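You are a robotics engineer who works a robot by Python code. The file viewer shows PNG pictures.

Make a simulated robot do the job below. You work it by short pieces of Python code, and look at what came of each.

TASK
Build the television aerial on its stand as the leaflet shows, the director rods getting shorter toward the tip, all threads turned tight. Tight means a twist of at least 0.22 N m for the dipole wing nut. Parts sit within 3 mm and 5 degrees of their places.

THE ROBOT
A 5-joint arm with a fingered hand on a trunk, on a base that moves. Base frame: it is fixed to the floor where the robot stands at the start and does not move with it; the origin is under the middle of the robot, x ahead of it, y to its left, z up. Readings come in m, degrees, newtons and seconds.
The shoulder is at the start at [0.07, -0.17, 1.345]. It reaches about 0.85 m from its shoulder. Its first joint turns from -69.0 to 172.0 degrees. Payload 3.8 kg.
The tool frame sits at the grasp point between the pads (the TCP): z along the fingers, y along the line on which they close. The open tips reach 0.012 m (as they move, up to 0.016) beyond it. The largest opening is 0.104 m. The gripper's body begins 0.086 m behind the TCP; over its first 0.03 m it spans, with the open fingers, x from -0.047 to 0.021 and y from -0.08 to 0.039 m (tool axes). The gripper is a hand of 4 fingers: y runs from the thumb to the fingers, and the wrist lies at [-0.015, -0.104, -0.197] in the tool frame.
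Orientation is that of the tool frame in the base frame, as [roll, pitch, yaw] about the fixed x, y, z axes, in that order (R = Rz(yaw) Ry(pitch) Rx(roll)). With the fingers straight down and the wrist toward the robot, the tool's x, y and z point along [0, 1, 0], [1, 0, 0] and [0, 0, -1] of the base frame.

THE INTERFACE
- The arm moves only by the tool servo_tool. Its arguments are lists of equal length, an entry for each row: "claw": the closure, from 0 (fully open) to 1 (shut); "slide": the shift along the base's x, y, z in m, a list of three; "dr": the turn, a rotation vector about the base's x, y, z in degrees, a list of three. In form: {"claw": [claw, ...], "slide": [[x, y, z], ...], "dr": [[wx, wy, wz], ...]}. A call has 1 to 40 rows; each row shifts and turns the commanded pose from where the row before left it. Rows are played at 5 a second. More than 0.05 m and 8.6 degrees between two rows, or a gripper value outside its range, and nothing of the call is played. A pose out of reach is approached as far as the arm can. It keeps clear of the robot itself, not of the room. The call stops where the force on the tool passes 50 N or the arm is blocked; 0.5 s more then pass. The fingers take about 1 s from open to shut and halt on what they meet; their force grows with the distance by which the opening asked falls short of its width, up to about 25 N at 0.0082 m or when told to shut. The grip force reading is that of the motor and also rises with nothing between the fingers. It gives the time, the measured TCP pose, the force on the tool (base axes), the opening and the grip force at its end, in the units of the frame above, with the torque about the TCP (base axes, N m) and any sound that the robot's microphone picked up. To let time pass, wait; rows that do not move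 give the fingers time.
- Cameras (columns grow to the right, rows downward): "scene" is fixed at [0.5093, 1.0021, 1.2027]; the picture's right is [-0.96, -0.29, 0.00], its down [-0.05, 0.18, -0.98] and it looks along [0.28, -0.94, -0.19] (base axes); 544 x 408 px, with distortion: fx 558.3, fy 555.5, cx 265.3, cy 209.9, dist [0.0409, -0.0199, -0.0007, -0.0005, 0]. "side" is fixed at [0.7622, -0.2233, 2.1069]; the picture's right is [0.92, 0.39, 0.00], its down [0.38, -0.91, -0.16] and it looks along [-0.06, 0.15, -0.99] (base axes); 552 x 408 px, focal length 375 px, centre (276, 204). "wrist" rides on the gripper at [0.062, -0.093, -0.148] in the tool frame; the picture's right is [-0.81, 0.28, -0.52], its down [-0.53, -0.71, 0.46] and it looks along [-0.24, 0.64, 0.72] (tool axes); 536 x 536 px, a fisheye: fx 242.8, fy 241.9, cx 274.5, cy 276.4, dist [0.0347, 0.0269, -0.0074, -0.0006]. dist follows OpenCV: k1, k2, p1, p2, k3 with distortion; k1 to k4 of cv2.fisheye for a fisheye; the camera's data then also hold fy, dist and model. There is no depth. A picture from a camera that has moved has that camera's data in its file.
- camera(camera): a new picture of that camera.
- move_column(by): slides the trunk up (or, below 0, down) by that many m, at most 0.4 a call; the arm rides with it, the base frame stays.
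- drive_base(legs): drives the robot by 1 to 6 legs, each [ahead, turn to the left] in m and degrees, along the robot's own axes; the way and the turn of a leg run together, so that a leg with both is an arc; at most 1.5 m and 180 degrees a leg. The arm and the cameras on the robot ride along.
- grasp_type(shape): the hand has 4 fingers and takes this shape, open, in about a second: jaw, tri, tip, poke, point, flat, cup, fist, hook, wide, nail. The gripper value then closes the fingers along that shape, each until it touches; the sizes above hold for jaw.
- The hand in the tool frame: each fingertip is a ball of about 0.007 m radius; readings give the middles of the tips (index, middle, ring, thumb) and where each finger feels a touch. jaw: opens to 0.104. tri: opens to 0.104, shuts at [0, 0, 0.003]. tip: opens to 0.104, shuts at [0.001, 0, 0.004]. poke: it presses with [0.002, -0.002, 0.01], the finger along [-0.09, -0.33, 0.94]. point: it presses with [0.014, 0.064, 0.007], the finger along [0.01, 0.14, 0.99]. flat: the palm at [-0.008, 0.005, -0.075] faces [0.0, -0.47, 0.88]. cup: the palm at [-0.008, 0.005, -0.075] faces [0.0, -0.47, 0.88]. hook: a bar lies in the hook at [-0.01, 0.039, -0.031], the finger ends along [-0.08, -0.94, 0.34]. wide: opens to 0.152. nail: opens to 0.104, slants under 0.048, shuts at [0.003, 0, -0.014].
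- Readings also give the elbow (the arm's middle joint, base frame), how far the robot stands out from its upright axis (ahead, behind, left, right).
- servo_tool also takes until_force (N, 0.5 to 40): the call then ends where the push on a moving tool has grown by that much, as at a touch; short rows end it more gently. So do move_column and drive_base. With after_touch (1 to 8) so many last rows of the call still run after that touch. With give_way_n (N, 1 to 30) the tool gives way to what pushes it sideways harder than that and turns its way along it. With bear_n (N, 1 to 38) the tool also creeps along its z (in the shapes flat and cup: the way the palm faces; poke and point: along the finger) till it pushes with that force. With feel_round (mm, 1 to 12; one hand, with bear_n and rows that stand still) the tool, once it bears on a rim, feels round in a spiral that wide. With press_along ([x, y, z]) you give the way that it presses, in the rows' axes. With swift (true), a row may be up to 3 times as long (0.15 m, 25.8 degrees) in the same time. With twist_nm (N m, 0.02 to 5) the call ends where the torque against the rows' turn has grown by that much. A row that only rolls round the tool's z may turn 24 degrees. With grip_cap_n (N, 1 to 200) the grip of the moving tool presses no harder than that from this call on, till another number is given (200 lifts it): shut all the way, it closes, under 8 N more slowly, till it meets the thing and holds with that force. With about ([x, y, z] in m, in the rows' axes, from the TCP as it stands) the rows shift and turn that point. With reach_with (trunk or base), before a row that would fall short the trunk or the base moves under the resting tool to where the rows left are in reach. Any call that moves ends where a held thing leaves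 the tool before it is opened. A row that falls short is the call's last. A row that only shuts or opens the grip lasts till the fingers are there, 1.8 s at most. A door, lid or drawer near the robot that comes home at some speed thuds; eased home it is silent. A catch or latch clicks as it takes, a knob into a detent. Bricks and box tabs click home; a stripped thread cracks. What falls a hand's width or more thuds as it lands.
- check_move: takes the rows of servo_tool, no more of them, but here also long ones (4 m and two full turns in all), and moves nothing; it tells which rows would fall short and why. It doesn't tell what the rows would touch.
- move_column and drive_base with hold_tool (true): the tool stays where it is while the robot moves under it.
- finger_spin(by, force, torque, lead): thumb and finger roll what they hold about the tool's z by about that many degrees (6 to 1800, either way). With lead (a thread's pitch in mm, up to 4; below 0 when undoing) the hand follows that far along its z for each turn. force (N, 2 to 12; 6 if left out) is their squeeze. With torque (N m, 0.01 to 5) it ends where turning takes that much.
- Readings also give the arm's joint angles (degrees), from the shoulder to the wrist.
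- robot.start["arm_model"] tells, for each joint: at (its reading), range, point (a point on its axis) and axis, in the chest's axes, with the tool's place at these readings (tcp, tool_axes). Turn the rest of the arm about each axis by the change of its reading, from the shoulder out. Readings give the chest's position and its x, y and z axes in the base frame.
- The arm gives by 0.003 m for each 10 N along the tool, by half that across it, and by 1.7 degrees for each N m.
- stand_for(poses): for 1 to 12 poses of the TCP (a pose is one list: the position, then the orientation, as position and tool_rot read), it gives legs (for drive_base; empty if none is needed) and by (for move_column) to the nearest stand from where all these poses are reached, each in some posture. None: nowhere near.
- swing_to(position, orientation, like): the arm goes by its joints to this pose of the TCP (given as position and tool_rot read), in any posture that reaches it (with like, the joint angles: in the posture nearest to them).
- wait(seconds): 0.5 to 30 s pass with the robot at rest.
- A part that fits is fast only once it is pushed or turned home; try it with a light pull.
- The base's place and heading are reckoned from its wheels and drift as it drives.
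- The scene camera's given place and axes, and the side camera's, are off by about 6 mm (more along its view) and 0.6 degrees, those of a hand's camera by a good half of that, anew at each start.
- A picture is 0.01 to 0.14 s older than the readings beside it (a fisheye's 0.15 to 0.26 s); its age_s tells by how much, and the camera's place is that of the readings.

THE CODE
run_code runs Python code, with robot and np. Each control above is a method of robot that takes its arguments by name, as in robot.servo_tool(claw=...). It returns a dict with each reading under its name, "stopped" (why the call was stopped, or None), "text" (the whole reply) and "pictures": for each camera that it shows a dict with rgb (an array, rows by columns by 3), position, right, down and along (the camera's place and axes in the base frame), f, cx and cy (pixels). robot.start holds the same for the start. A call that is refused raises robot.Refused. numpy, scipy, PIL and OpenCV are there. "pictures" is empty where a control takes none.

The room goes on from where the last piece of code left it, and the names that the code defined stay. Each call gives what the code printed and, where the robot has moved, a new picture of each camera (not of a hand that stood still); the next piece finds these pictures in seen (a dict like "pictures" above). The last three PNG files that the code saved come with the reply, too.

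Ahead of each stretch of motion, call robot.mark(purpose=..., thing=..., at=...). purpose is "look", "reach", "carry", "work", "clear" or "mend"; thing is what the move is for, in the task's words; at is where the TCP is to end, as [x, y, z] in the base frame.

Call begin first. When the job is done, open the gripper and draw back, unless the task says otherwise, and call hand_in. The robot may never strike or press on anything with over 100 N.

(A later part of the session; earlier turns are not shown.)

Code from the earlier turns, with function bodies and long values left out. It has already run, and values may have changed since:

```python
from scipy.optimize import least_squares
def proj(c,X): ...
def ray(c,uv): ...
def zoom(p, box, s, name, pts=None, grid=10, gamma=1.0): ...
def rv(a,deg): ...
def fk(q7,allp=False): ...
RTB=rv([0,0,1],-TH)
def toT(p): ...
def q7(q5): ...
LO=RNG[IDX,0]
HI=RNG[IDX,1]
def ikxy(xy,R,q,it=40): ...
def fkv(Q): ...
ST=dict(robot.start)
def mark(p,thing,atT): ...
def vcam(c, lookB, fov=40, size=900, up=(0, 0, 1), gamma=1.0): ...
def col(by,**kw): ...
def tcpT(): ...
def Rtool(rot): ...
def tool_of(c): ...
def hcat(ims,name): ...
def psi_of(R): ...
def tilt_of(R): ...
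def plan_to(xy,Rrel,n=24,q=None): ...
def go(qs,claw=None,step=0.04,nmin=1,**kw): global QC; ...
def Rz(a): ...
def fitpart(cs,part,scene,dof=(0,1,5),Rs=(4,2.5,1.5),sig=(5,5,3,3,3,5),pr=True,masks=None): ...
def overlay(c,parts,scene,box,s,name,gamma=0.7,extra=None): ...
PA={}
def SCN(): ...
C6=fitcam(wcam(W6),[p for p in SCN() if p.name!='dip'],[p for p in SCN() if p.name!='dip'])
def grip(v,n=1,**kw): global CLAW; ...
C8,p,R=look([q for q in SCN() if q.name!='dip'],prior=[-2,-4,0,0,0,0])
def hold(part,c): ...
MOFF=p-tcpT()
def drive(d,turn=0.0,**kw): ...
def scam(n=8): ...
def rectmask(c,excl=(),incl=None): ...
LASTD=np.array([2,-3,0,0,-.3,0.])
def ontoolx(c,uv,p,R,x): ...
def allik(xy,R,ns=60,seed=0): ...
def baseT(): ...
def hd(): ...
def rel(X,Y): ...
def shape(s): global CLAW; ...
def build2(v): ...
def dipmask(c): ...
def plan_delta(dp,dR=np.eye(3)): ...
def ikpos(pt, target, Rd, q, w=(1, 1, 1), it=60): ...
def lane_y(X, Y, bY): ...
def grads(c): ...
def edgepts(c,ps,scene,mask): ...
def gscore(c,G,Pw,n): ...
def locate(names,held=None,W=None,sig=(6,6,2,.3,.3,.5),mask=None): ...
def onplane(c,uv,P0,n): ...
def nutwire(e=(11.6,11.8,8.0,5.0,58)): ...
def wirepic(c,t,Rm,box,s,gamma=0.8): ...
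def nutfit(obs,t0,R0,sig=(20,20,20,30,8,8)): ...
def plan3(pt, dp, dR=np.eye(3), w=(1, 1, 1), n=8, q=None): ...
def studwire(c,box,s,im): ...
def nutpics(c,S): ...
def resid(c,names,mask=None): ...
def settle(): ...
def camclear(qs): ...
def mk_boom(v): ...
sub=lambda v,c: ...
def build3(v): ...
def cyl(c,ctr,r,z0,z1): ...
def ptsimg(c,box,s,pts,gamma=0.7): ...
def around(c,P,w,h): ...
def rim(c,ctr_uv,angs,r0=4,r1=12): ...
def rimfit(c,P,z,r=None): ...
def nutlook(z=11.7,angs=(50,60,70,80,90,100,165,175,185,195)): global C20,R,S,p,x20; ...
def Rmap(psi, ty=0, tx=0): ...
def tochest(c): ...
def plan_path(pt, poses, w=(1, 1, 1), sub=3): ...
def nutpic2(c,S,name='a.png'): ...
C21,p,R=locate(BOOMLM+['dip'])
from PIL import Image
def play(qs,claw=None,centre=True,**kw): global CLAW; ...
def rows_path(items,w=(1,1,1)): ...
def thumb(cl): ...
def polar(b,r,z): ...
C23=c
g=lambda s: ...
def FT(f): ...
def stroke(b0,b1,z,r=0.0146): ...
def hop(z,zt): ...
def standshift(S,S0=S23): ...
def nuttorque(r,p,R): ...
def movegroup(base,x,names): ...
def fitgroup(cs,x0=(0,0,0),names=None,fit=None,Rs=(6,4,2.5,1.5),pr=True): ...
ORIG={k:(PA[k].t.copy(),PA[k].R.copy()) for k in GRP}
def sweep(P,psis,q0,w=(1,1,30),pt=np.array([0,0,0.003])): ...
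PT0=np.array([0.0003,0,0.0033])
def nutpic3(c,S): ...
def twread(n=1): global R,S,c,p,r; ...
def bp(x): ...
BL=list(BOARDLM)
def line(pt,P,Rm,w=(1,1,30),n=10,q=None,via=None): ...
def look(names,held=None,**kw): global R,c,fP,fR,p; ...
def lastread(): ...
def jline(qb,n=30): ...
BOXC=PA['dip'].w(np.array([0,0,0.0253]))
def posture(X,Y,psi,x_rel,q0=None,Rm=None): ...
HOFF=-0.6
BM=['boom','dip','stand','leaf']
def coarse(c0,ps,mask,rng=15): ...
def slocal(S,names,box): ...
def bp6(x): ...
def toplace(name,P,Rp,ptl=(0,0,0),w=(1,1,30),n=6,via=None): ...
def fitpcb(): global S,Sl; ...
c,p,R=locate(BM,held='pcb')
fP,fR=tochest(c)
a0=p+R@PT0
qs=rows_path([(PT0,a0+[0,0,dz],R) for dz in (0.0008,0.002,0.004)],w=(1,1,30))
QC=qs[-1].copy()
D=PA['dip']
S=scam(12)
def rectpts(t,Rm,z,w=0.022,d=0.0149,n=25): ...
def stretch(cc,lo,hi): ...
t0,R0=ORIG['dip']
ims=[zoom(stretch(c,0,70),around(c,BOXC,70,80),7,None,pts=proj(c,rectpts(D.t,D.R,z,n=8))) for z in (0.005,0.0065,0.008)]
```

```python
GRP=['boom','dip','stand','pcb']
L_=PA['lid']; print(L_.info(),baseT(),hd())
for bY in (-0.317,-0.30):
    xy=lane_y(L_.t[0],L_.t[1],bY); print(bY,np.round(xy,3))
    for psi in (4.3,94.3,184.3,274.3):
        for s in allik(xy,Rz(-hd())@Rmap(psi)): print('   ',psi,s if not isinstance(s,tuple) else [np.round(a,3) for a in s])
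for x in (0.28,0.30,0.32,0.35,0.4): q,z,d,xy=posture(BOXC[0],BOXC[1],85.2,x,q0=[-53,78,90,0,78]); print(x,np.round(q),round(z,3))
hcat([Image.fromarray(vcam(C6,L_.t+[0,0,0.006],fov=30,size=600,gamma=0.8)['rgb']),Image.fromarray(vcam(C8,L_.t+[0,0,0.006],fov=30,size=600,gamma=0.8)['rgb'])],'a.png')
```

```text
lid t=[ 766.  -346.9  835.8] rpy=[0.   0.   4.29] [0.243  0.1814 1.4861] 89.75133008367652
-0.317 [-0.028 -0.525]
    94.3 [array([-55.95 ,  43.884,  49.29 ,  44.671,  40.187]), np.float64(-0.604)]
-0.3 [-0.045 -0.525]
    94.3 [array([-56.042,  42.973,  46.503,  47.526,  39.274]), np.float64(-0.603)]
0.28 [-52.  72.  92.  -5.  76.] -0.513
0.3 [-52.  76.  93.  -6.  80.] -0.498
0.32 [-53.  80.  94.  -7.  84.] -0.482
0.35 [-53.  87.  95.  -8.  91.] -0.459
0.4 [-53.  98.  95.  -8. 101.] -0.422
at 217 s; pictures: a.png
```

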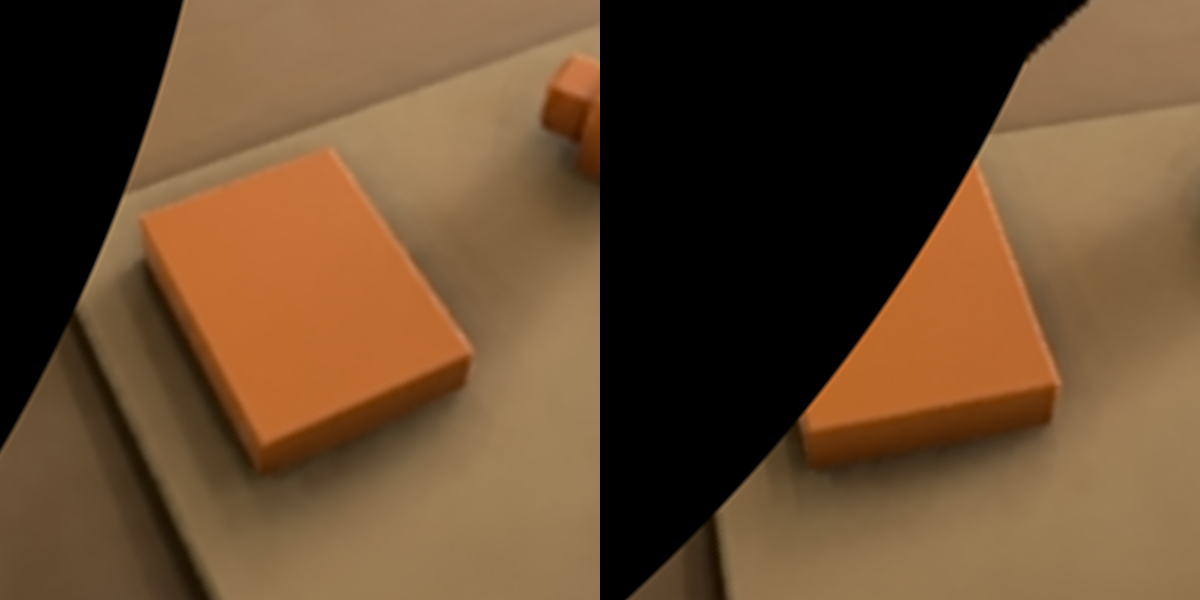

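```python
xy=lane_y(L_.t[0],L_.t[1],-0.312); qL,zL=ikxy(xy,Rz(-hd())@Rmap(94.3),[-56,44,49,45,40])
qs=jline(qL,20); P_,R_=fkv(qs)
for a,b in zip(P_,R_): print(np.round([0.241-a[1],-0.312+a[0],a[2]+1.486+MOFF[2]],3),'psi %.0f'%(psi_of(b)+hd()),np.round(tilt_of(b),1))
```

```text
[0.756 0.114 1.001] psi -5 [1.  1.1]
[0.764 0.103 0.979] psi 0 [0.4 0.5]
[0.771 0.09  0.958] psi 5 [-0.2 -0.1]
[0.777 0.075 0.938] psi 10 [-0.7 -0.7]
[0.782 0.058 0.919] psi 16 [-1.3 -1.2]
[0.787 0.04  0.902] psi 21 [-1.8 -1.8]
[0.791 0.02  0.886] psi 26 [-2.2 -2.3]
[ 0.794 -0.001  0.872] psi 31 [-2.6 -2.8]
[ 0.796 -0.023  0.86 ] psi 36 [-2.9 -3.2]
[ 0.797 -0.047  0.85 ] psi 41 [-3.1 -3.6]
[ 0.798 -0.071  0.841] psi 46 [-3.2 -3.9]
[ 0.797 -0.097  0.835] psi 51 [-3.2 -4.1]
[ 0.796 -0.123  0.831] psi 56 [-3.2 -4.3]
[ 0.794 -0.15   0.83 ] psi 61 [-3.  -4.3]
[ 0.792 -0.178  0.831] psi 66 [-2.8 -4.1]
[ 0.789 -0.206  0.834] psi 71 [-2.5 -3.8]
[ 0.785 -0.234  0.84 ] psi 76 [-2.1 -3.4]
[ 0.781 -0.262  0.848] psi 81 [-1.7 -2.8]
[ 0.777 -0.29   0.859] psi 85 [-1.2 -2.1]
[ 0.772 -0.318  0.872] psi 90 [-0.6 -1.1]
[ 0.766 -0.345  0.888] psi 94 [-0. -0.]
at 217 s; pictures: none, as the robot has not moved
```

```python
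def smoothpath(qa,qb,zfun,n=20,wt=0.5,wxy=0.0,pr=True):
    # joint path from qa to qb: smooth, TCP no lower than zfun(t), little lean
    Q0_=np.array([qa+(qb-qa)*t for t in np.linspace(0,1,n+1)]); ts=np.linspace(0,1,n+1); zm=np.array([zfun(t) for t in ts])
    Pa=fkv(np.array([qa,qb]))[0]; Ln=Pa[0]+(Pa[1]-Pa[0])*ts[:,None]
    B_=np.stack([np.sin(np.pi*k*ts) for k in (1,2,3)],1)
    def build(x): return Q0_+B_@x.reshape(3,5)
    def f(x):
        Q=build(x); P,Rm=fkv(Q); tl=np.degrees(Rm[:,:2,2])
        return np.r_[np.diff(Q,axis=0).ravel()*1.0,np.diff(Q,2,axis=0).ravel()*3,np.maximum(0,zm-P[:,2])*3000,tl.ravel()*wt,(P-Ln).ravel()*wxy*1000,np.maximum(0,LO+4-Q).ravel()*10,np.maximum(0,Q-HI+4).ravel()*10]
    Q=build(least_squares(f,np.zeros(15)).x)
    if pr:
        P,Rm=fkv(Q); print('z',np.round(P[:,2],3)); print('x',np.round(P[:,0],2)); print('y',np.round(P[:,1],2)); print('lean',np.round(np.degrees(np.arccos(-Rm[:,2,2]))))
    return Q
za=fk(q7(QC))[0][2]
qs=smoothpath(QC,qL,lambda t:max(za+(zL-za)*t*1.6,zL+0.025*min(1,(1-t)*6)),wt=0.25,wxy=0.01); print(np.round(qs))
```

```text
z [-0.49  -0.499 -0.507 -0.515 -0.524 -0.534 -0.544 -0.554 -0.562 -0.569
 -0.572 -0.573 -0.573 -0.571 -0.571 -0.572 -0.576 -0.581 -0.589 -0.597
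 -0.604]
x [ 0.43  0.42  0.41  0.4   0.39  0.38  0.37  0.35  0.33  0.31  0.29  0.27
  0.24  0.22  0.19  0.16  0.13  0.09  0.05  0.01 -0.03]
y [-0.51 -0.54 -0.56 -0.57 -0.58 -0.59 -0.59 -0.59 -0.59 -0.6  -0.6  -0.6
 -0.61 -0.61 -0.61 -0.61 -0.6  -0.59 -0.57 -0.55 -0.53]
code140:12: RuntimeWarning: invalid value encountered in arccos
  P,Rm=fkv(Q); print('z',np.round(P[:,2],3)); print('x',np.round(P[:,0],2)); print('y',np.round(P[:,1],2)); print('lean',np.round(np.degrees(np.arccos(-Rm[:,2,2]))))
lean [ 2.  2.  4.  6.  7.  8.  9.  9.  9.  9.  9.  8.  8.  7.  7.  6.  5.  4.
  2.  1. nan]
[[  7.  36.  81. -89.  90.]
 [  4.  38.  80. -81.  88.]
 [  0.  40.  80. -74.  86.]
 [ -3.  42.  79. -66.  84.]
 [ -7.  44.  78. -59.  82.]
 [-11.  45.  77. -52.  80.]
 [-14.  46.  76. -44.  78.]
 [-18.  47.  75. -37.  76.]
 [-22.  49.  74. -30.  74.]
 [-26.  50.  73. -22.  72.]
 [-29.  52.  71. -15.  70.]
 [-33.  53.  69.  -7.  68.]
 [-37.  55.  67.   0.  65.]
 [-41.  56.  65.   8.  63.]
 [-44.  57.  63.  14.  60.]
 [-47.  57.  61.  21.  57.]
 [-49.  56.  58.  27.  54.]
 [-51.  54.  56.  32.  50.]
 [-53.  51.  54.  37.  47.]
 [-55.  48.  51.  41.  44.]
 [-56.  44.  48.  46.  40.]]
at 217 s; pictures: none, as the robot has not moved
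```

```python
pts=fk(q7(qs[-1]),allp=True)[2]; print(np.round(np.c_[0.241-pts[:,1],-0.312+pts[:,0],pts[:,2]+1.486],3))
assert (-0.312+pts[:,0]).min()>-0.53
mark('reach','lid',L_.t+[0,0,0.05]-MOFF)
shape('tri')
drive((-0.312-baseT()[1])*0.985)
print(baseT())
xy=rel(L_.t[0],L_.t[1]); qL,zL=ikxy(xy,Rz(-hd())@Rmap(94.3),qL)
qs=smoothpath(QC,qL,lambda t:max(za+(zL-za)*t*1.6,zL+0.025*min(1,(1-t)*6)),wt=0.25,wxy=0.01,pr=False)
go(qs,claw=0.48)
LASTD[:]=[15,-3,-1.5,-0.1,-0.3,-1.2]
look(BL)
fitpart([c],PA['lid'],SCN())
overlay(c,[PA[k] for k in BL],SCN(),(100,100,420,440),3,'b.png')
```

```text
[[ 0.341 -0.242  1.486]
 [ 0.41  -0.242  1.486]
 [ 0.645 -0.429  1.324]
 [ 0.79  -0.448  1.079]
 [ 0.787 -0.415  1.035]]
t 217.6 stop: None | T [0.7344 0.6172 0.9928] rot [-178.7, -0.8, 71.0] F [-0.2, 0.0, -0.2] tq [-0.02, 0.03, 0.0] gap 0.1006 gf 0.0
t 220.6 stop: None | T [0.7413 0.1344 0.9935] rot [-178.8, -0.8, 71.3] F [0.5, -0.6, -0.3] tq [-0.02, 0.0, -0.01] gap 0.1019 gf 0.2
base T [ 0.2347 -0.3025  1.4871] heading 91.14
[ 0.2516 -0.3057  1.4871]
centred by [ 0.1 -0.1 -0.3]
t 225.5 stop: None | T [ 0.7484 -0.3339  0.8745] rot [-179.9, -0.1, 169.9] F [0.6, 0.0, -0.5] tq [0.01, 0.01, 0.0] gap 0.0548 gf 0.0
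score 0.60 d [-2.94 -1.6  -0.13 -0.07  0.07 -1.12] TCP map [ 742.6 -337.6  880.7] psi 93.83 tilt [ 0.06 -0.23]
fit [-0.01 -1.42 -0.13] lid t=[ 766.  -348.3  835.8] rpy=[0.   0.   4.16] n 71 / 99 med 0.11 in 0.80
at 226 s; pictures: scene, wrist, side, b.png
```

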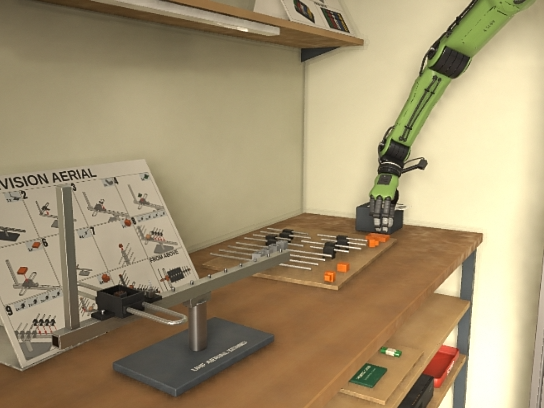

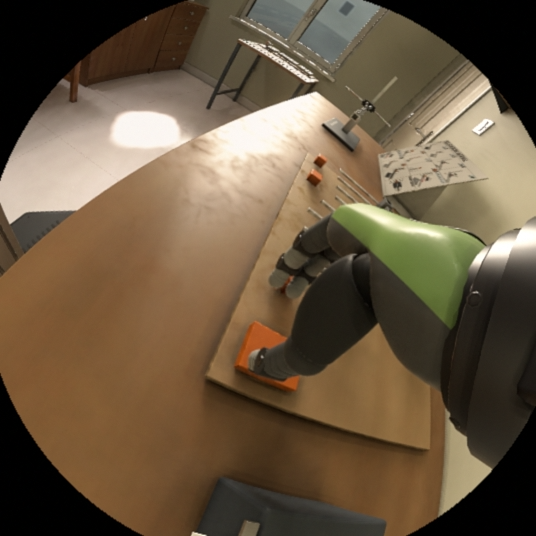

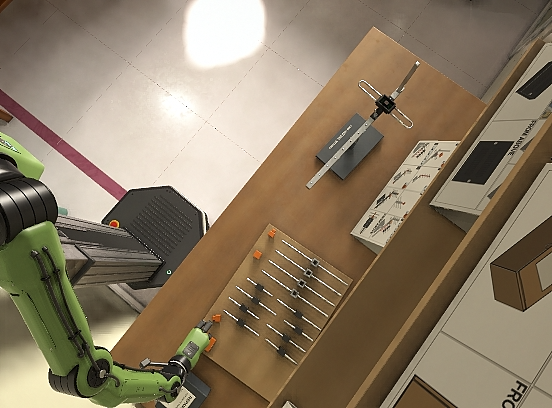

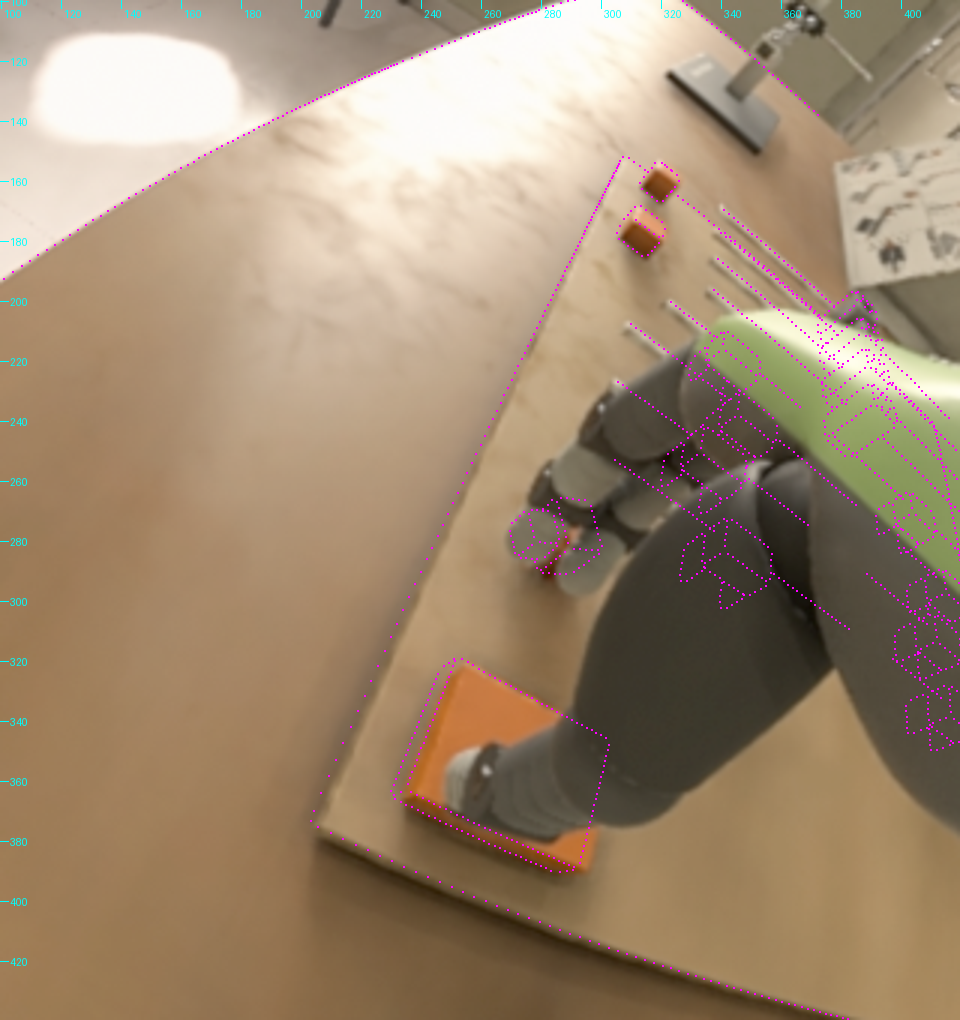

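```python
def setoff(c):
    global MOFF,HOFF,FITR,FITP
    p,R=tool_of(c); MOFF=p-tcpT(); HOFF=(psi_of(R)-psi_of(RTB.T@Rtool(ST['tool_rot']))+180)%360-180; FITR=tcpT().copy(); FITP=p.copy()
def tomap(a): return FITP+Rz(HOFF)@(np.array(a)-FITR)
def frommap(a): return FITR+Rz(-HOFF)@(np.array(a)-FITP)
def baseT():
    b=tomap(toT(ST['chest position'])); b[2]=ST['chest position'][2]; return b
def mk(pu,thing,P): mark(pu,thing,frommap(P))
def look(names,held=None,wait=True,**kw):
    global c,p,R,fP,fR
    if wait: settle()
    LASTD[:2]+=((Rz(HOFF)-np.eye(3))@(tcpT()-FITR))[:2]*1000
    c,p,R=locate(names,held=held,**kw); fP,fR=tochest(c)
setoff(c)
PA['lid'].t[1]=-0.3469
LASTD[:]=c['d']+[-2.5,-1,0,0,0,0]
c,p,R=locate(['board','lid','plug2','cap','plug1'])
fitpart([c],PA['lid'],SCN(),Rs=(3,2,1.5)); fP,fR=tochest(c); print(baseT(),hd())
overlay(c,[PA[k] for k in BL],SCN(),(180,130,420,460),3.3,'b.png')
```

```text
score 0.76 d [-6.62 -1.27  1.3  -0.27  0.05 -1.37] TCP map [ 738.9 -337.2  882.2] psi 93.58 tilt [ 0.09 -0.43]
fit [ 0.14 -0.28 -0.12] lid t=[ 766.2 -347.2  835.8] rpy=[0.   0.   4.04] n 97 / 99 med 0.25 in 0.80
[ 0.226  -0.2913  1.4857] 89.65975677448338
at 226 s; pictures: b.png
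```

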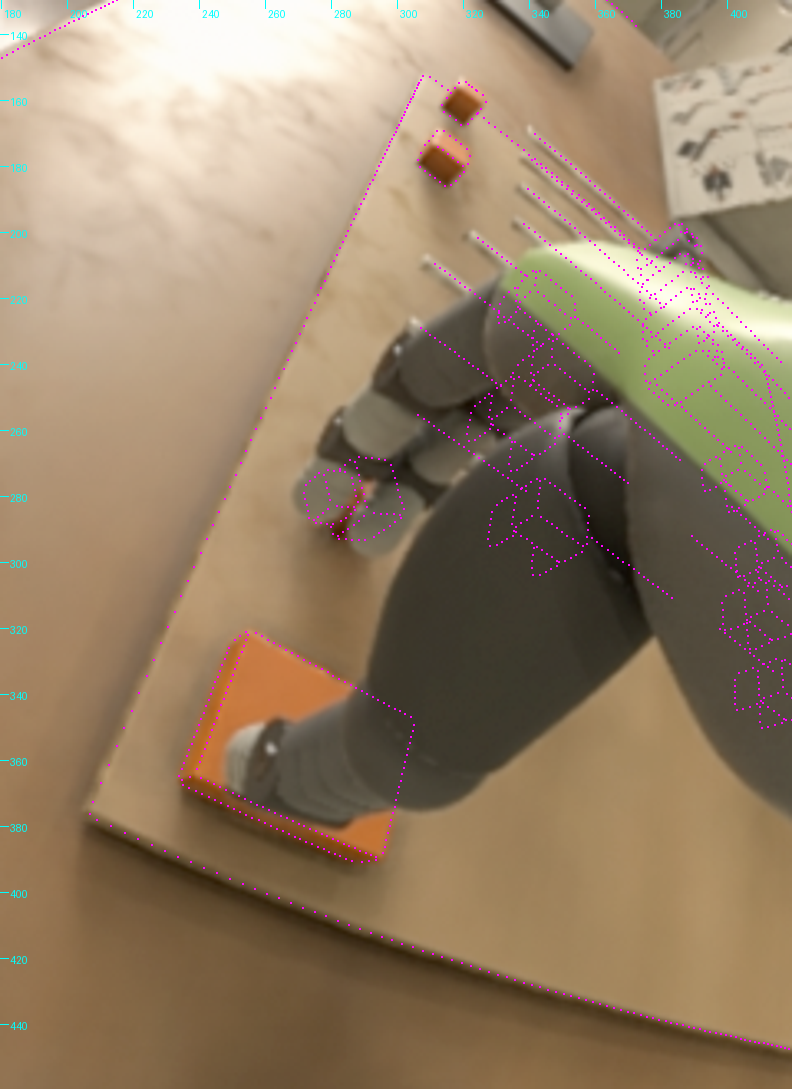

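```python
BL=[k for k in BL if k!='table']
def level(pt,P,Rm,n=8):
    # zero-lean move to above P (height follows from the arm); gives path and the point's height in the map at its end
    pt=np.array(pt,float); Rc=fR(Rm); xy=(fP(P)-Rc@pt)[:2]; qs,dz=plan_to(xy,Rc,n=n); p0,R0=fk(q7(QC)); p1,R1=fk(q7(qs[-1]))
    return qs,p[2]+(p1+R1@pt-p0)[2]
PT3=np.array([0,0,0.003]); G=PA['lid'].w(np.array([0,0,0.0072]))
qs,z=level(PT3,G,Rmap(PA['lid'].yaw()+90)); print(z-G[2])
mk('reach','lid',G)
go(qs,claw=0.5,nmin=3)
col(-(z-G[2])+0.012)
look(['board','lid','plug2','cap','plug1']); fitpart([c],PA['lid'],SCN(),Rs=(3,2,1.5)); G=PA['lid'].w(np.array([0,0,0.0072]))
print('err',np.round((p+R@PT3-G)*1000,1)); lastread()
overlay(c,[PA[k] for k in ('lid','board')],SCN(),around(c,G,170,170),5,'b.png')
```

```text
0.05549851836745201
t 226.9 stop: None | T [ 0.7758 -0.344   0.8945] rot [179.9, 0.1, 170.5] F [0.6, 0.5, -0.3] tq [0.03, -0.01, 0.04] gap 0.053 gf 0.0
joints off plan [ 0.1028 -0.2237  0.0558 -0.5778 -0.213 ]
t 228.1 stop: None | T [ 0.7771 -0.3444  0.8494] rot [179.9, 0.6, 170.4] F [-0.1, -0.7, -0.4] tq [-0.02, -0.03, -0.01] gap 0.053 gf 0.1
score 0.64 d [-5.33 -3.42  1.3  -0.26  0.2  -1.52] TCP map [ 766.5 -347.3  857.1] psi 94.01 tilt [ 0.35 -0.13]
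fit [ 0.02 -0.12  0.15] lid t=[ 766.2 -347.3  835.8] rpy=[0.   0.   4.19] n 129 / 133 med 0.14 in 0.95
err [ 0.3 -0.  11.1]
F [ 0.1 -0.2 -0.4] tips [[0.0081, 0.032, 0.0041], [-0.0085, 0.0332, 0.0034], [-0.025, -0.0075, -0.0558], [-0.0007, -0.0337, 0.0036]] touch None gap 0.053 gf 0.1 []
at 229 s; pictures: scene, wrist, side, b.png
```

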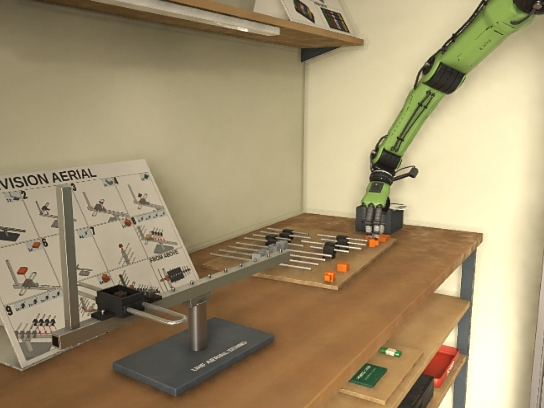

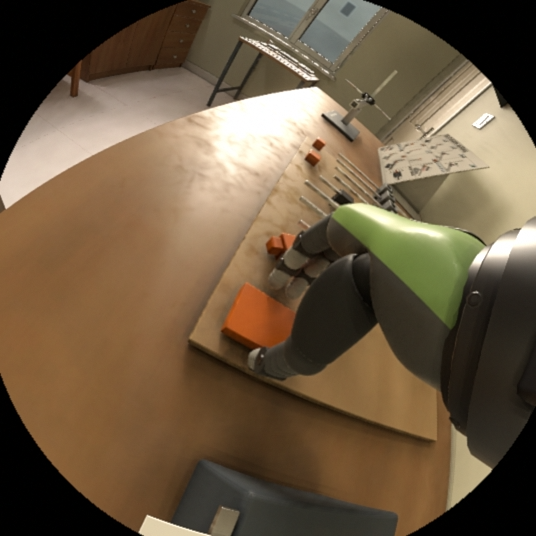

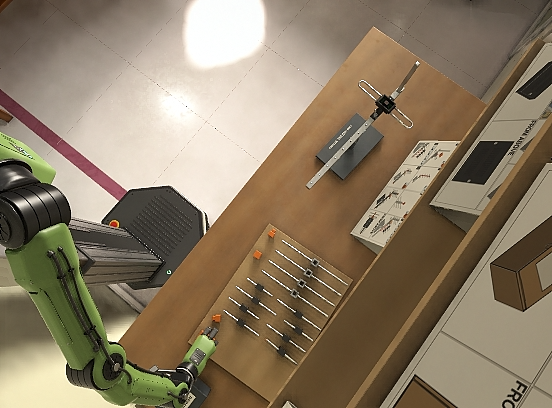

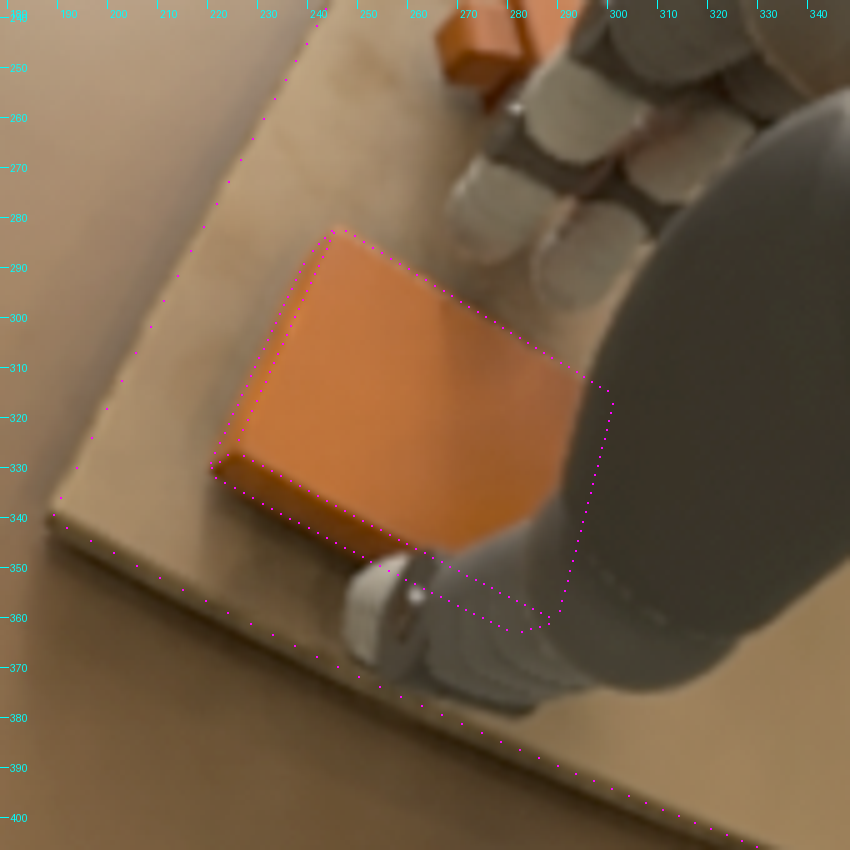

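```python
r=col(-0.0122,until_force=1.5); z1=ST['position'][2]
grip(0.72,2,grip_cap_n=6)
mk('carry','lid',G+[0,0,0.055])
zc=ST['chest position'][2]
col(ST['trunk travel left (down, up)'][1]-0.002)
BL.remove('lid'); PA['lid'].t=PA['lid'].t+[0,0,ST['chest position'][2]-zc]
look(['board','plug2','cap','plug1']); lastread()
fitpart([c],PA['lid'],SCN(),dof=(0,1,3,4,5),sig=(2,2,1,2,2,4),Rs=(3,2,1.5)); hold(PA['lid'],c)
overlay(c,[PA[k] for k in ('lid',)],SCN(),around(c,p,130,130),7,'b.png')
```

```text
t 230.0 stop: the force on the tool changed by as much as was asked; the commanded pose is now the measured one | T [ 0.7775 -0.3452  0.8417] rot [179.8, 0.3, 170.5] F [-0.4, 0.1, 2.0] tq [-0.03, -0.03, 0.0] gap 0.053 gf 0.1
t 231.1 stop: None | T [ 0.7773 -0.3453  0.8418] rot [179.9, 0.3, 170.5] F [0.2, -1.0, 3.0] tq [-0.02, 0.04, 0.01] gap 0.039 gf 5.8
tips [[0.0089, 0.026, 0.0038], [-0.0088, 0.0255, 0.0041], [-0.0254, -0.0074, -0.0606], [0.0004, -0.0262, 0.0036]] touch [[0.0087, 0.0205, 0.0045], [-0.0084, 0.0213, 0.0044], None, [0.0007, -0.0242, 0.0051]]
t 232.4 stop: None | T [ 0.7766 -0.3443  0.8915] rot [179.7, 0.4, 170.5] F [-0.2, 0.3, 1.2] tq [0.01, 0.02, 0.01] gap 0.0368 gf 5.9
score 0.68 d [-5.54 -2.45 -0.16 -0.18  0.24 -1.33] TCP map [ 766.8 -347.7  899.2] psi 94.30 tilt [0.24 0.01]
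F [-0.3  0.1  0.1] tips [[0.0089, 0.026, 0.0038], [-0.0088, 0.0255, 0.0041], [-0.025, -0.0042, -0.0661], [0.0004, -0.0262, 0.0036]] touch [[0.0093, 0.0209, 0.004], [-0.0095, 0.0206, 0.0036], None, [-0.0003, -0.0208, 0.0028]] gap 0.0368 gf 5.6 []
fit [-0.03 -0.95 -1.6   1.41  0.25] lid t=[ 766.1 -348.2  888.7] rpy=[-1.49  1.52  4.41] n 129 / 133 med 0.14 in 0.88
in hand [ 0.8 -0.5 10.5] [-1.48  1.76  0.12]
at 233 s; pictures: scene, wrist, side, b.png
```

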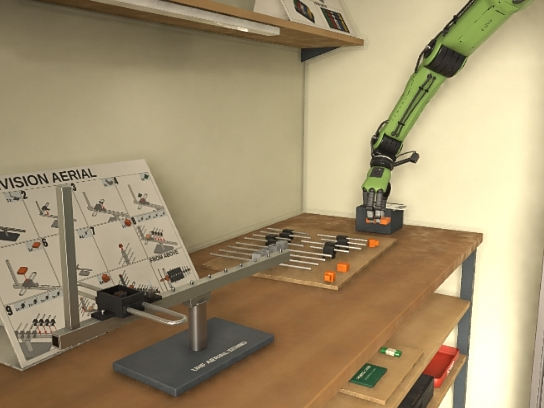

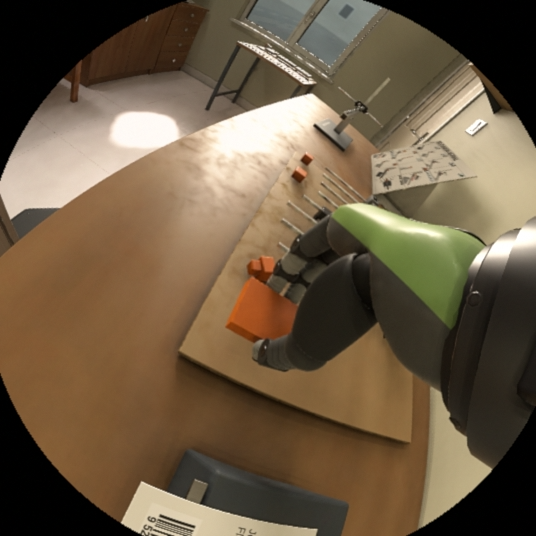

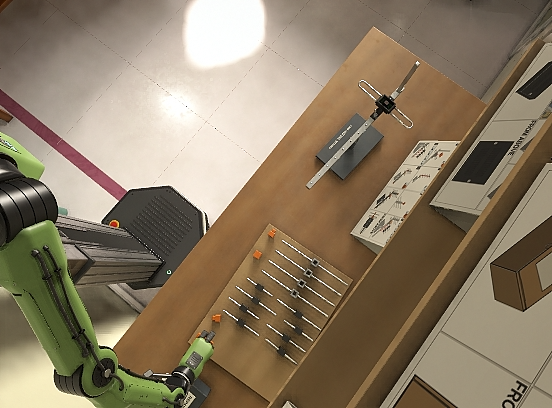

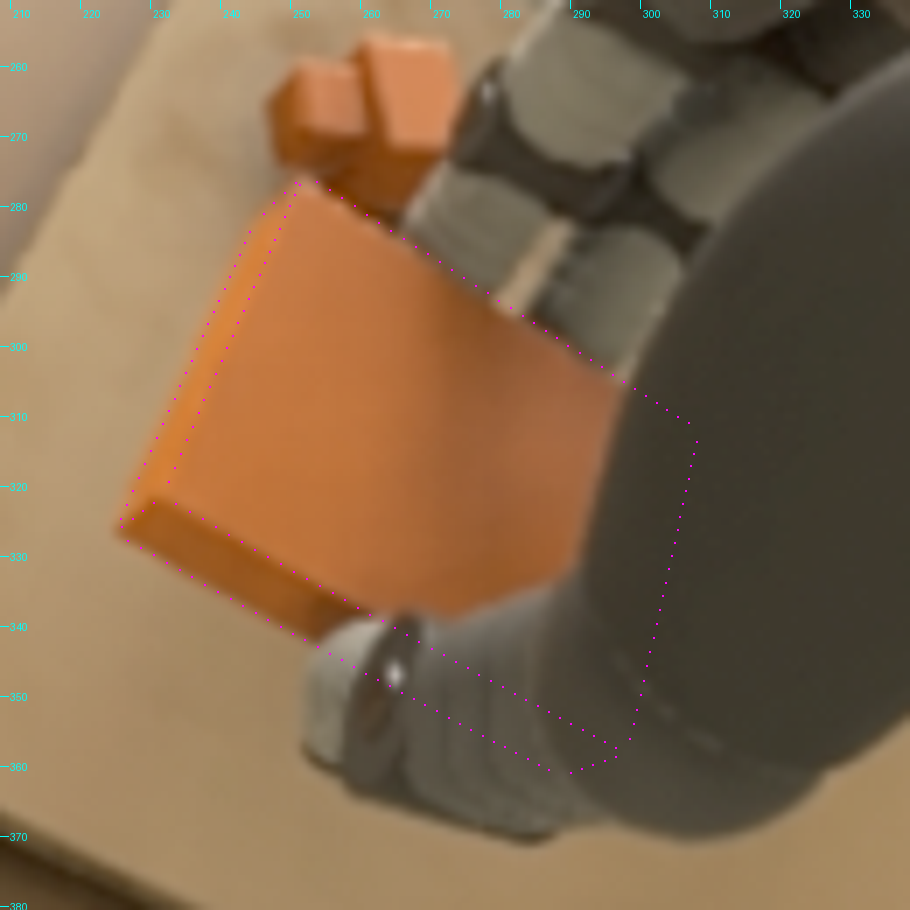

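```python
q,z,d,xy=posture(BOXC[0],BOXC[1],85.1,0.32,q0=[-53,80,94,-7,84]); za=fk(q7(QC))[0][2]
qs=smoothpath(QC,q,lambda t:za+min(0.02*t*5,0.02)+max(0,t-0.4)*0.08,wt=0.4,wxy=0.01); print(d)
mk('carry','lid',BOXC+[0,-0.02,0.04])
go(qs)
drive(d-0.02)
PA['pcb'].boxes
look(BM,held='lid'); lastread(); S=scam(16)
print(baseT(),hd())
overlay(c,[PA[k] for k in ('lid','dip','boom')],SCN(),around(c,p,200,200),4.5,'b.png')
overlay(S,[PA[k] for k in ('lid','dip')],SCN(),(50,170,190,325),6,'a.png')
```

```text
z [-0.591 -0.586 -0.58  -0.575 -0.571 -0.566 -0.562 -0.558 -0.554 -0.549
 -0.545 -0.539 -0.534 -0.528 -0.522 -0.515 -0.509 -0.502 -0.495 -0.488
 -0.481]
x [-0.05 -0.03 -0.    0.02  0.04  0.07  0.09  0.11  0.13  0.15  0.17  0.19
  0.2   0.22  0.24  0.25  0.27  0.28  0.3   0.31  0.32]
y [-0.54 -0.55 -0.56 -0.57 -0.58 -0.58 -0.58 -0.58 -0.58 -0.58 -0.58 -0.57
 -0.57 -0.57 -0.56 -0.56 -0.55 -0.54 -0.54 -0.53 -0.52]
lean [ 0.  0.  0.  0.  0.  0.  0.  0.  0.  0.  0.  0.  0.  0.  0.  0.  0.  0.
  0.  0. nan]
0.5907581410210836
centred by [-1.  -0.5  1.8]
t 235.6 stop: None | T [0.7466 0.0264 1.0032] rot [-179.9, 0.5, 161.3] F [-0.1, -0.2, -0.1] tq [-0.03, -0.02, 0.0] gap 0.0376 gf 6.1
joints off plan [-0.0545 -0.1478  0.5399 -0.8986 -0.384 ]
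t 239.0 stop: None | T [0.7359 0.5892 1.0027] rot [-179.8, 0.5, 160.5] F [0.6, 1.1, -0.6] tq [-0.01, -0.01, 0.03] gap 0.037 gf 6.1
base T [0.2231 0.2608 1.4854] heading 90.94
score 0.69 d [25.83 -2.78 -2.47 -0.18 -0.48 -1.49] TCP map [ 756.8  587.4 1007.1] psi 84.29 tilt [ 1.02 -0.58]
F [ 0.  -0.2  0.3] tips [[0.0089, 0.026, 0.0038], [-0.0088, 0.0255, 0.0041], [-0.025, -0.0042, -0.0661], [0.0004, -0.0262, 0.0036]] touch [[0.0097, 0.0205, 0.0046], [-0.0089, 0.0201, 0.0049], None, [0.0003, -0.0207, 0.0036]] gap 0.037 gf 5.9 []
[0.2358 0.2723 1.4857] 89.61095321451648
at 240 s; pictures: scene, wrist, side, b.png, a.png
```

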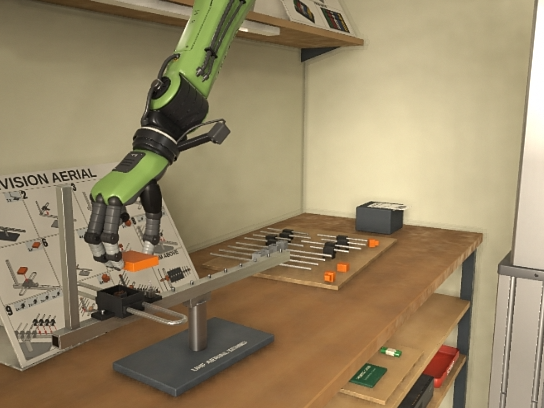

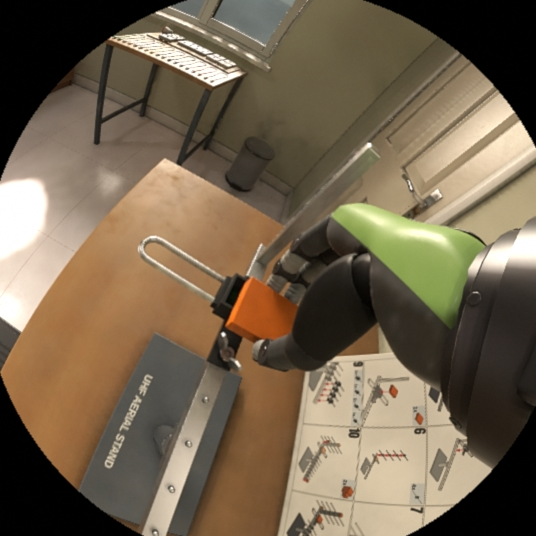

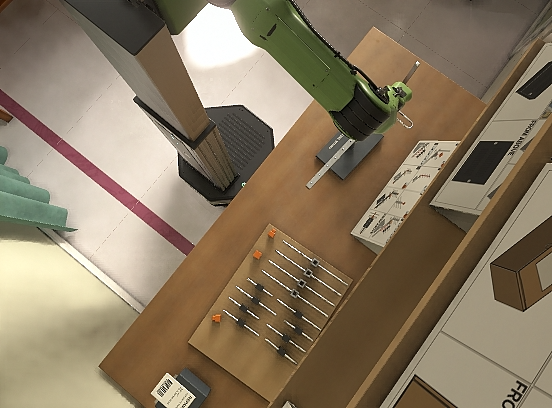

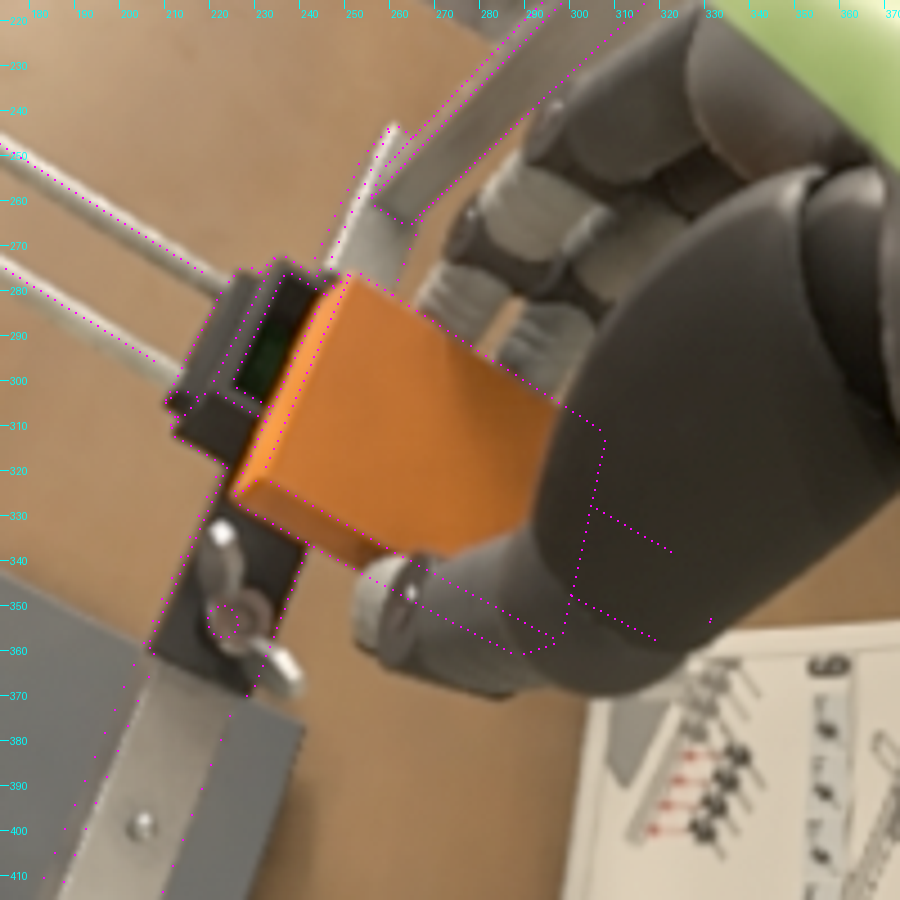

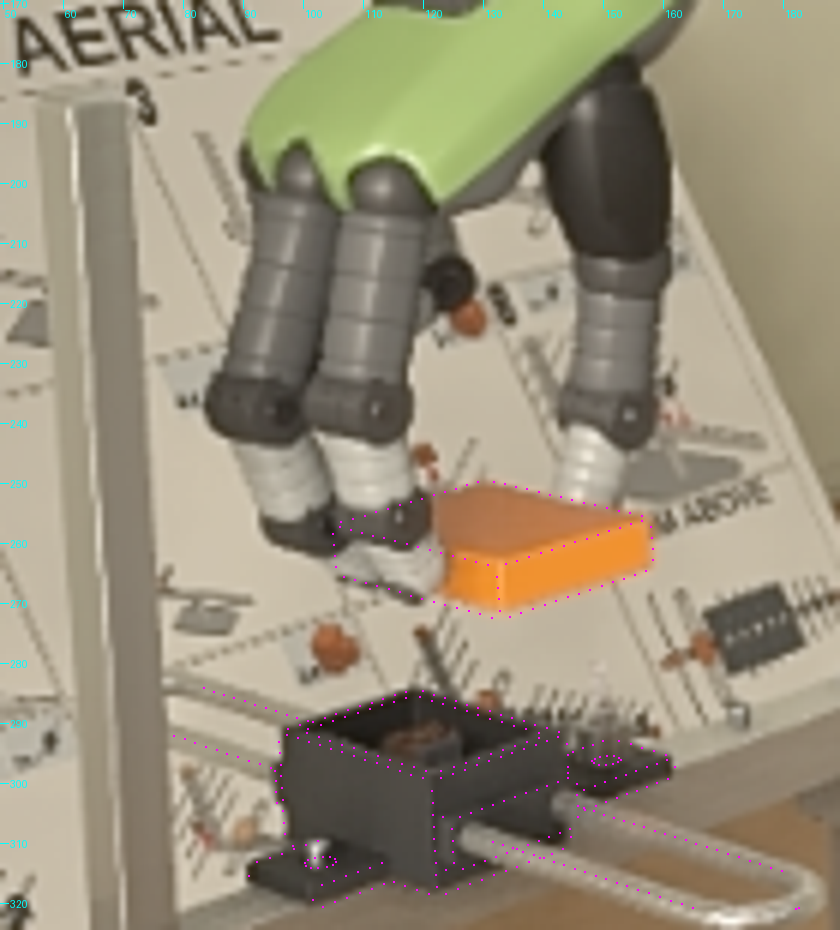

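```python
Sl=slocal(S,['dip'],(85,283,165,325))
def ontool(cam,uv,x):
    d=ray(cam,uv); d=d[0] if np.ndim(d)>1 else d; o=R.T@(cam['position']-p); d=R.T@d; return np.round((o+d*(x-o[0])/d[0])*1000,1)
print('index PIP',ontool(Sl,np.array([110.5,237.5]),0.0165),'DIP',ontool(Sl,np.array([114.5,255.5]),0.0155),'MCP',ontool(Sl,np.array([113,201.]),0.008),'mid PIP',ontool(Sl,np.array([94.5,237.5]),0.0),'thumb IP',ontool(Sl,np.array([153.5,238.]),0.009))
def fit2(name,cams,masks=None,sig=(1.5,1.5,1.5,2,2,2),Rs=(2.5,1.5)):
    fitpart(cams,PA[name],SCN(),dof=(0,1,2,3,4,5),sig=sig,Rs=Rs,masks=masks); hold(PA[name],c)
def lidmasks():
    u,v=proj(Sl,p)[0]-proj(Sl,PL0)[0]
    return [rectmask(c,excl=[[(250,340),(265,335),(288,330),(296,300),(340,300),(340,380),(250,380)]]),rectmask(Sl,excl=[np.array([(85,240),(121.5,240),(121.5,275),(85,275)])+[u,v]])]
PL0=p.copy(); fit2('lid',[c,Sl],lidmasks())
overlay(Sl,[PA[k] for k in ('lid','dip')],SCN(),(90,240,165,315),12,'a.png')
```

```text
cam d [-0.    0.   -0.   -0.08  0.14  0.03] n 215 / 228 med 0.34 in 0.67
index PIP [ 16.5  42.9 -37.9] DIP [ 15.5  37.3 -13.3] MCP [  8.   30.8 -81. ] mid PIP [  0.   54.2 -37.2] thumb IP [  9.  -31.4 -21.1]
fit [-0.56 -0.05 -0.78  0.62  2.99  0.19] lid t=[755.6 586.9 995.8] rpy=[-1.62  3.72 -5.4 ] n 226 / 227 med 0.31 in 0.73
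in hand [ 1.3 -0.6 11.3] [-1.14  4.79  0.34]
at 240 s; pictures: a.png
```

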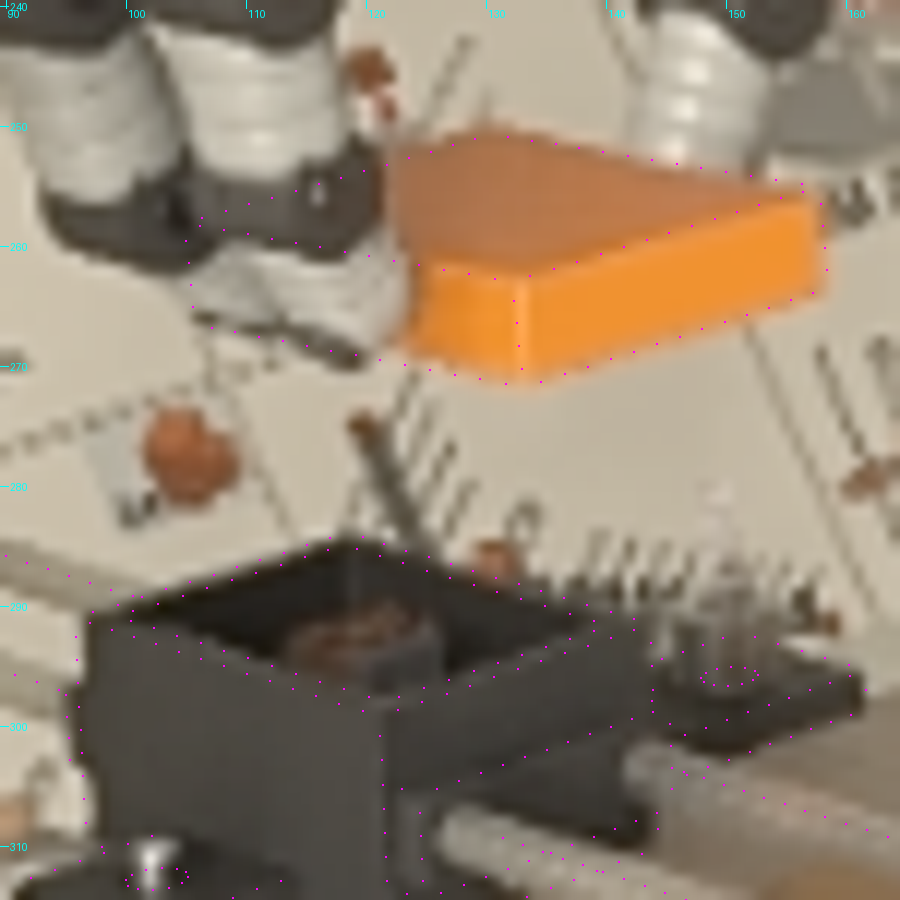

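```python
def levelpart(name,P,Rp,ptl=(0,0,0),n=8):
    h=PA[name].inhand; return level(h[0]+h[1]@np.array(ptl,float),P,Rp@h[1].T,n=n)
RB=Rz(PA['dip'].yaw())
RLID=RB@rv([0,1,0],1.2)@rv([1,0,0],0.8)
qs,z=levelpart('lid',BOXC+[0,-0.0005,0],RLID); print(z-BOXC[2],np.round(qs[-1]),np.round(fkv(qs)[0][:,2],3))
mk('carry','lid',BOXC+[0,0,0.014])
go(qs,nmin=4)
col(-(z-BOXC[2]-0.004))
def fitlid():
    global S,Sl
    S=scam(16); Sl=slocal(S,['dip'],(85,296,165,325)); fit2('lid',[c,Sl],lidmasks()); D=PA['dip']
    print('lid in box frame',np.round(RB.T@(PA['lid'].t-BOXC)*1000,2),'yaw %.2f'%(PA['lid'].yaw()-D.yaw()))
    overlay(c,[PA[k] for k in ('lid','dip')],SCN(),around(c,p+[-0.01,0,-0.01],120,120),8,'b.png')
    overlay(Sl,[PA[k] for k in ('lid','dip')],SCN(),(60,250,160,322),11,'a.png')
look(BM,held='lid'); lastread(); fitlid()
```

```text
0.043225955371984814 [-50.  82.  95.  -9.  84.] [-0.481 -0.48  -0.478 -0.476 -0.474 -0.472 -0.47  -0.467 -0.465]
t 240.8 stop: None | T [0.7309 0.6194 1.0183] rot [177.7, 3.0, 161.1] F [-1.1, -0.5, -1.0] tq [0.04, 0.01, 0.01] gap 0.0388 gf 6.5
joints off plan [ 0.0075 -0.5159  0.6345 -1.3433 -0.4881]
t 241.9 stop: None | T [0.7284 0.619  0.9797] rot [177.7, 3.0, 161.1] F [0.3, -0.4, -0.2] tq [-0.02, 0.01, 0.02] gap 0.0373 gf 6.4
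score 0.70 d [26.01 -5.21 -2.22 -0.   -0.41 -1.42] TCP map [751.3 613.9 984.3] psi 84.87 tilt [3.73 1.95]
F [0.2 0.1 0.1] tips [[0.0075, 0.0262, 0.004], [-0.0093, 0.0263, 0.0027], [-0.025, -0.0042, -0.0661], [0.0019, -0.0268, 0.0029]] touch [[0.0094, 0.0212, 0.0045], [-0.0086, 0.0203, 0.0031], None, [0.0007, -0.0218, 0.0034]] gap 0.0367 gf 6.0 []
cam d [-0.    0.    0.   -0.11  0.15  0.03] n 139 / 150 med 0.25 in 0.71
fit [ 0.28  0.51 -0.67 -0.18 -4.39 -2.39] lid t=[750.9 614.3 972.3] rpy=[ 1.39 -3.14 -7.13] n 237 / 237 med 0.25 in 0.79
in hand [ 1.1 -0.1 12. ] [-1.    0.32 -1.87]
lid in box frame [ 1.27 -1.22  3.49] yaw -2.31
at 242 s; pictures: scene, wrist, side, b.png, a.png
```

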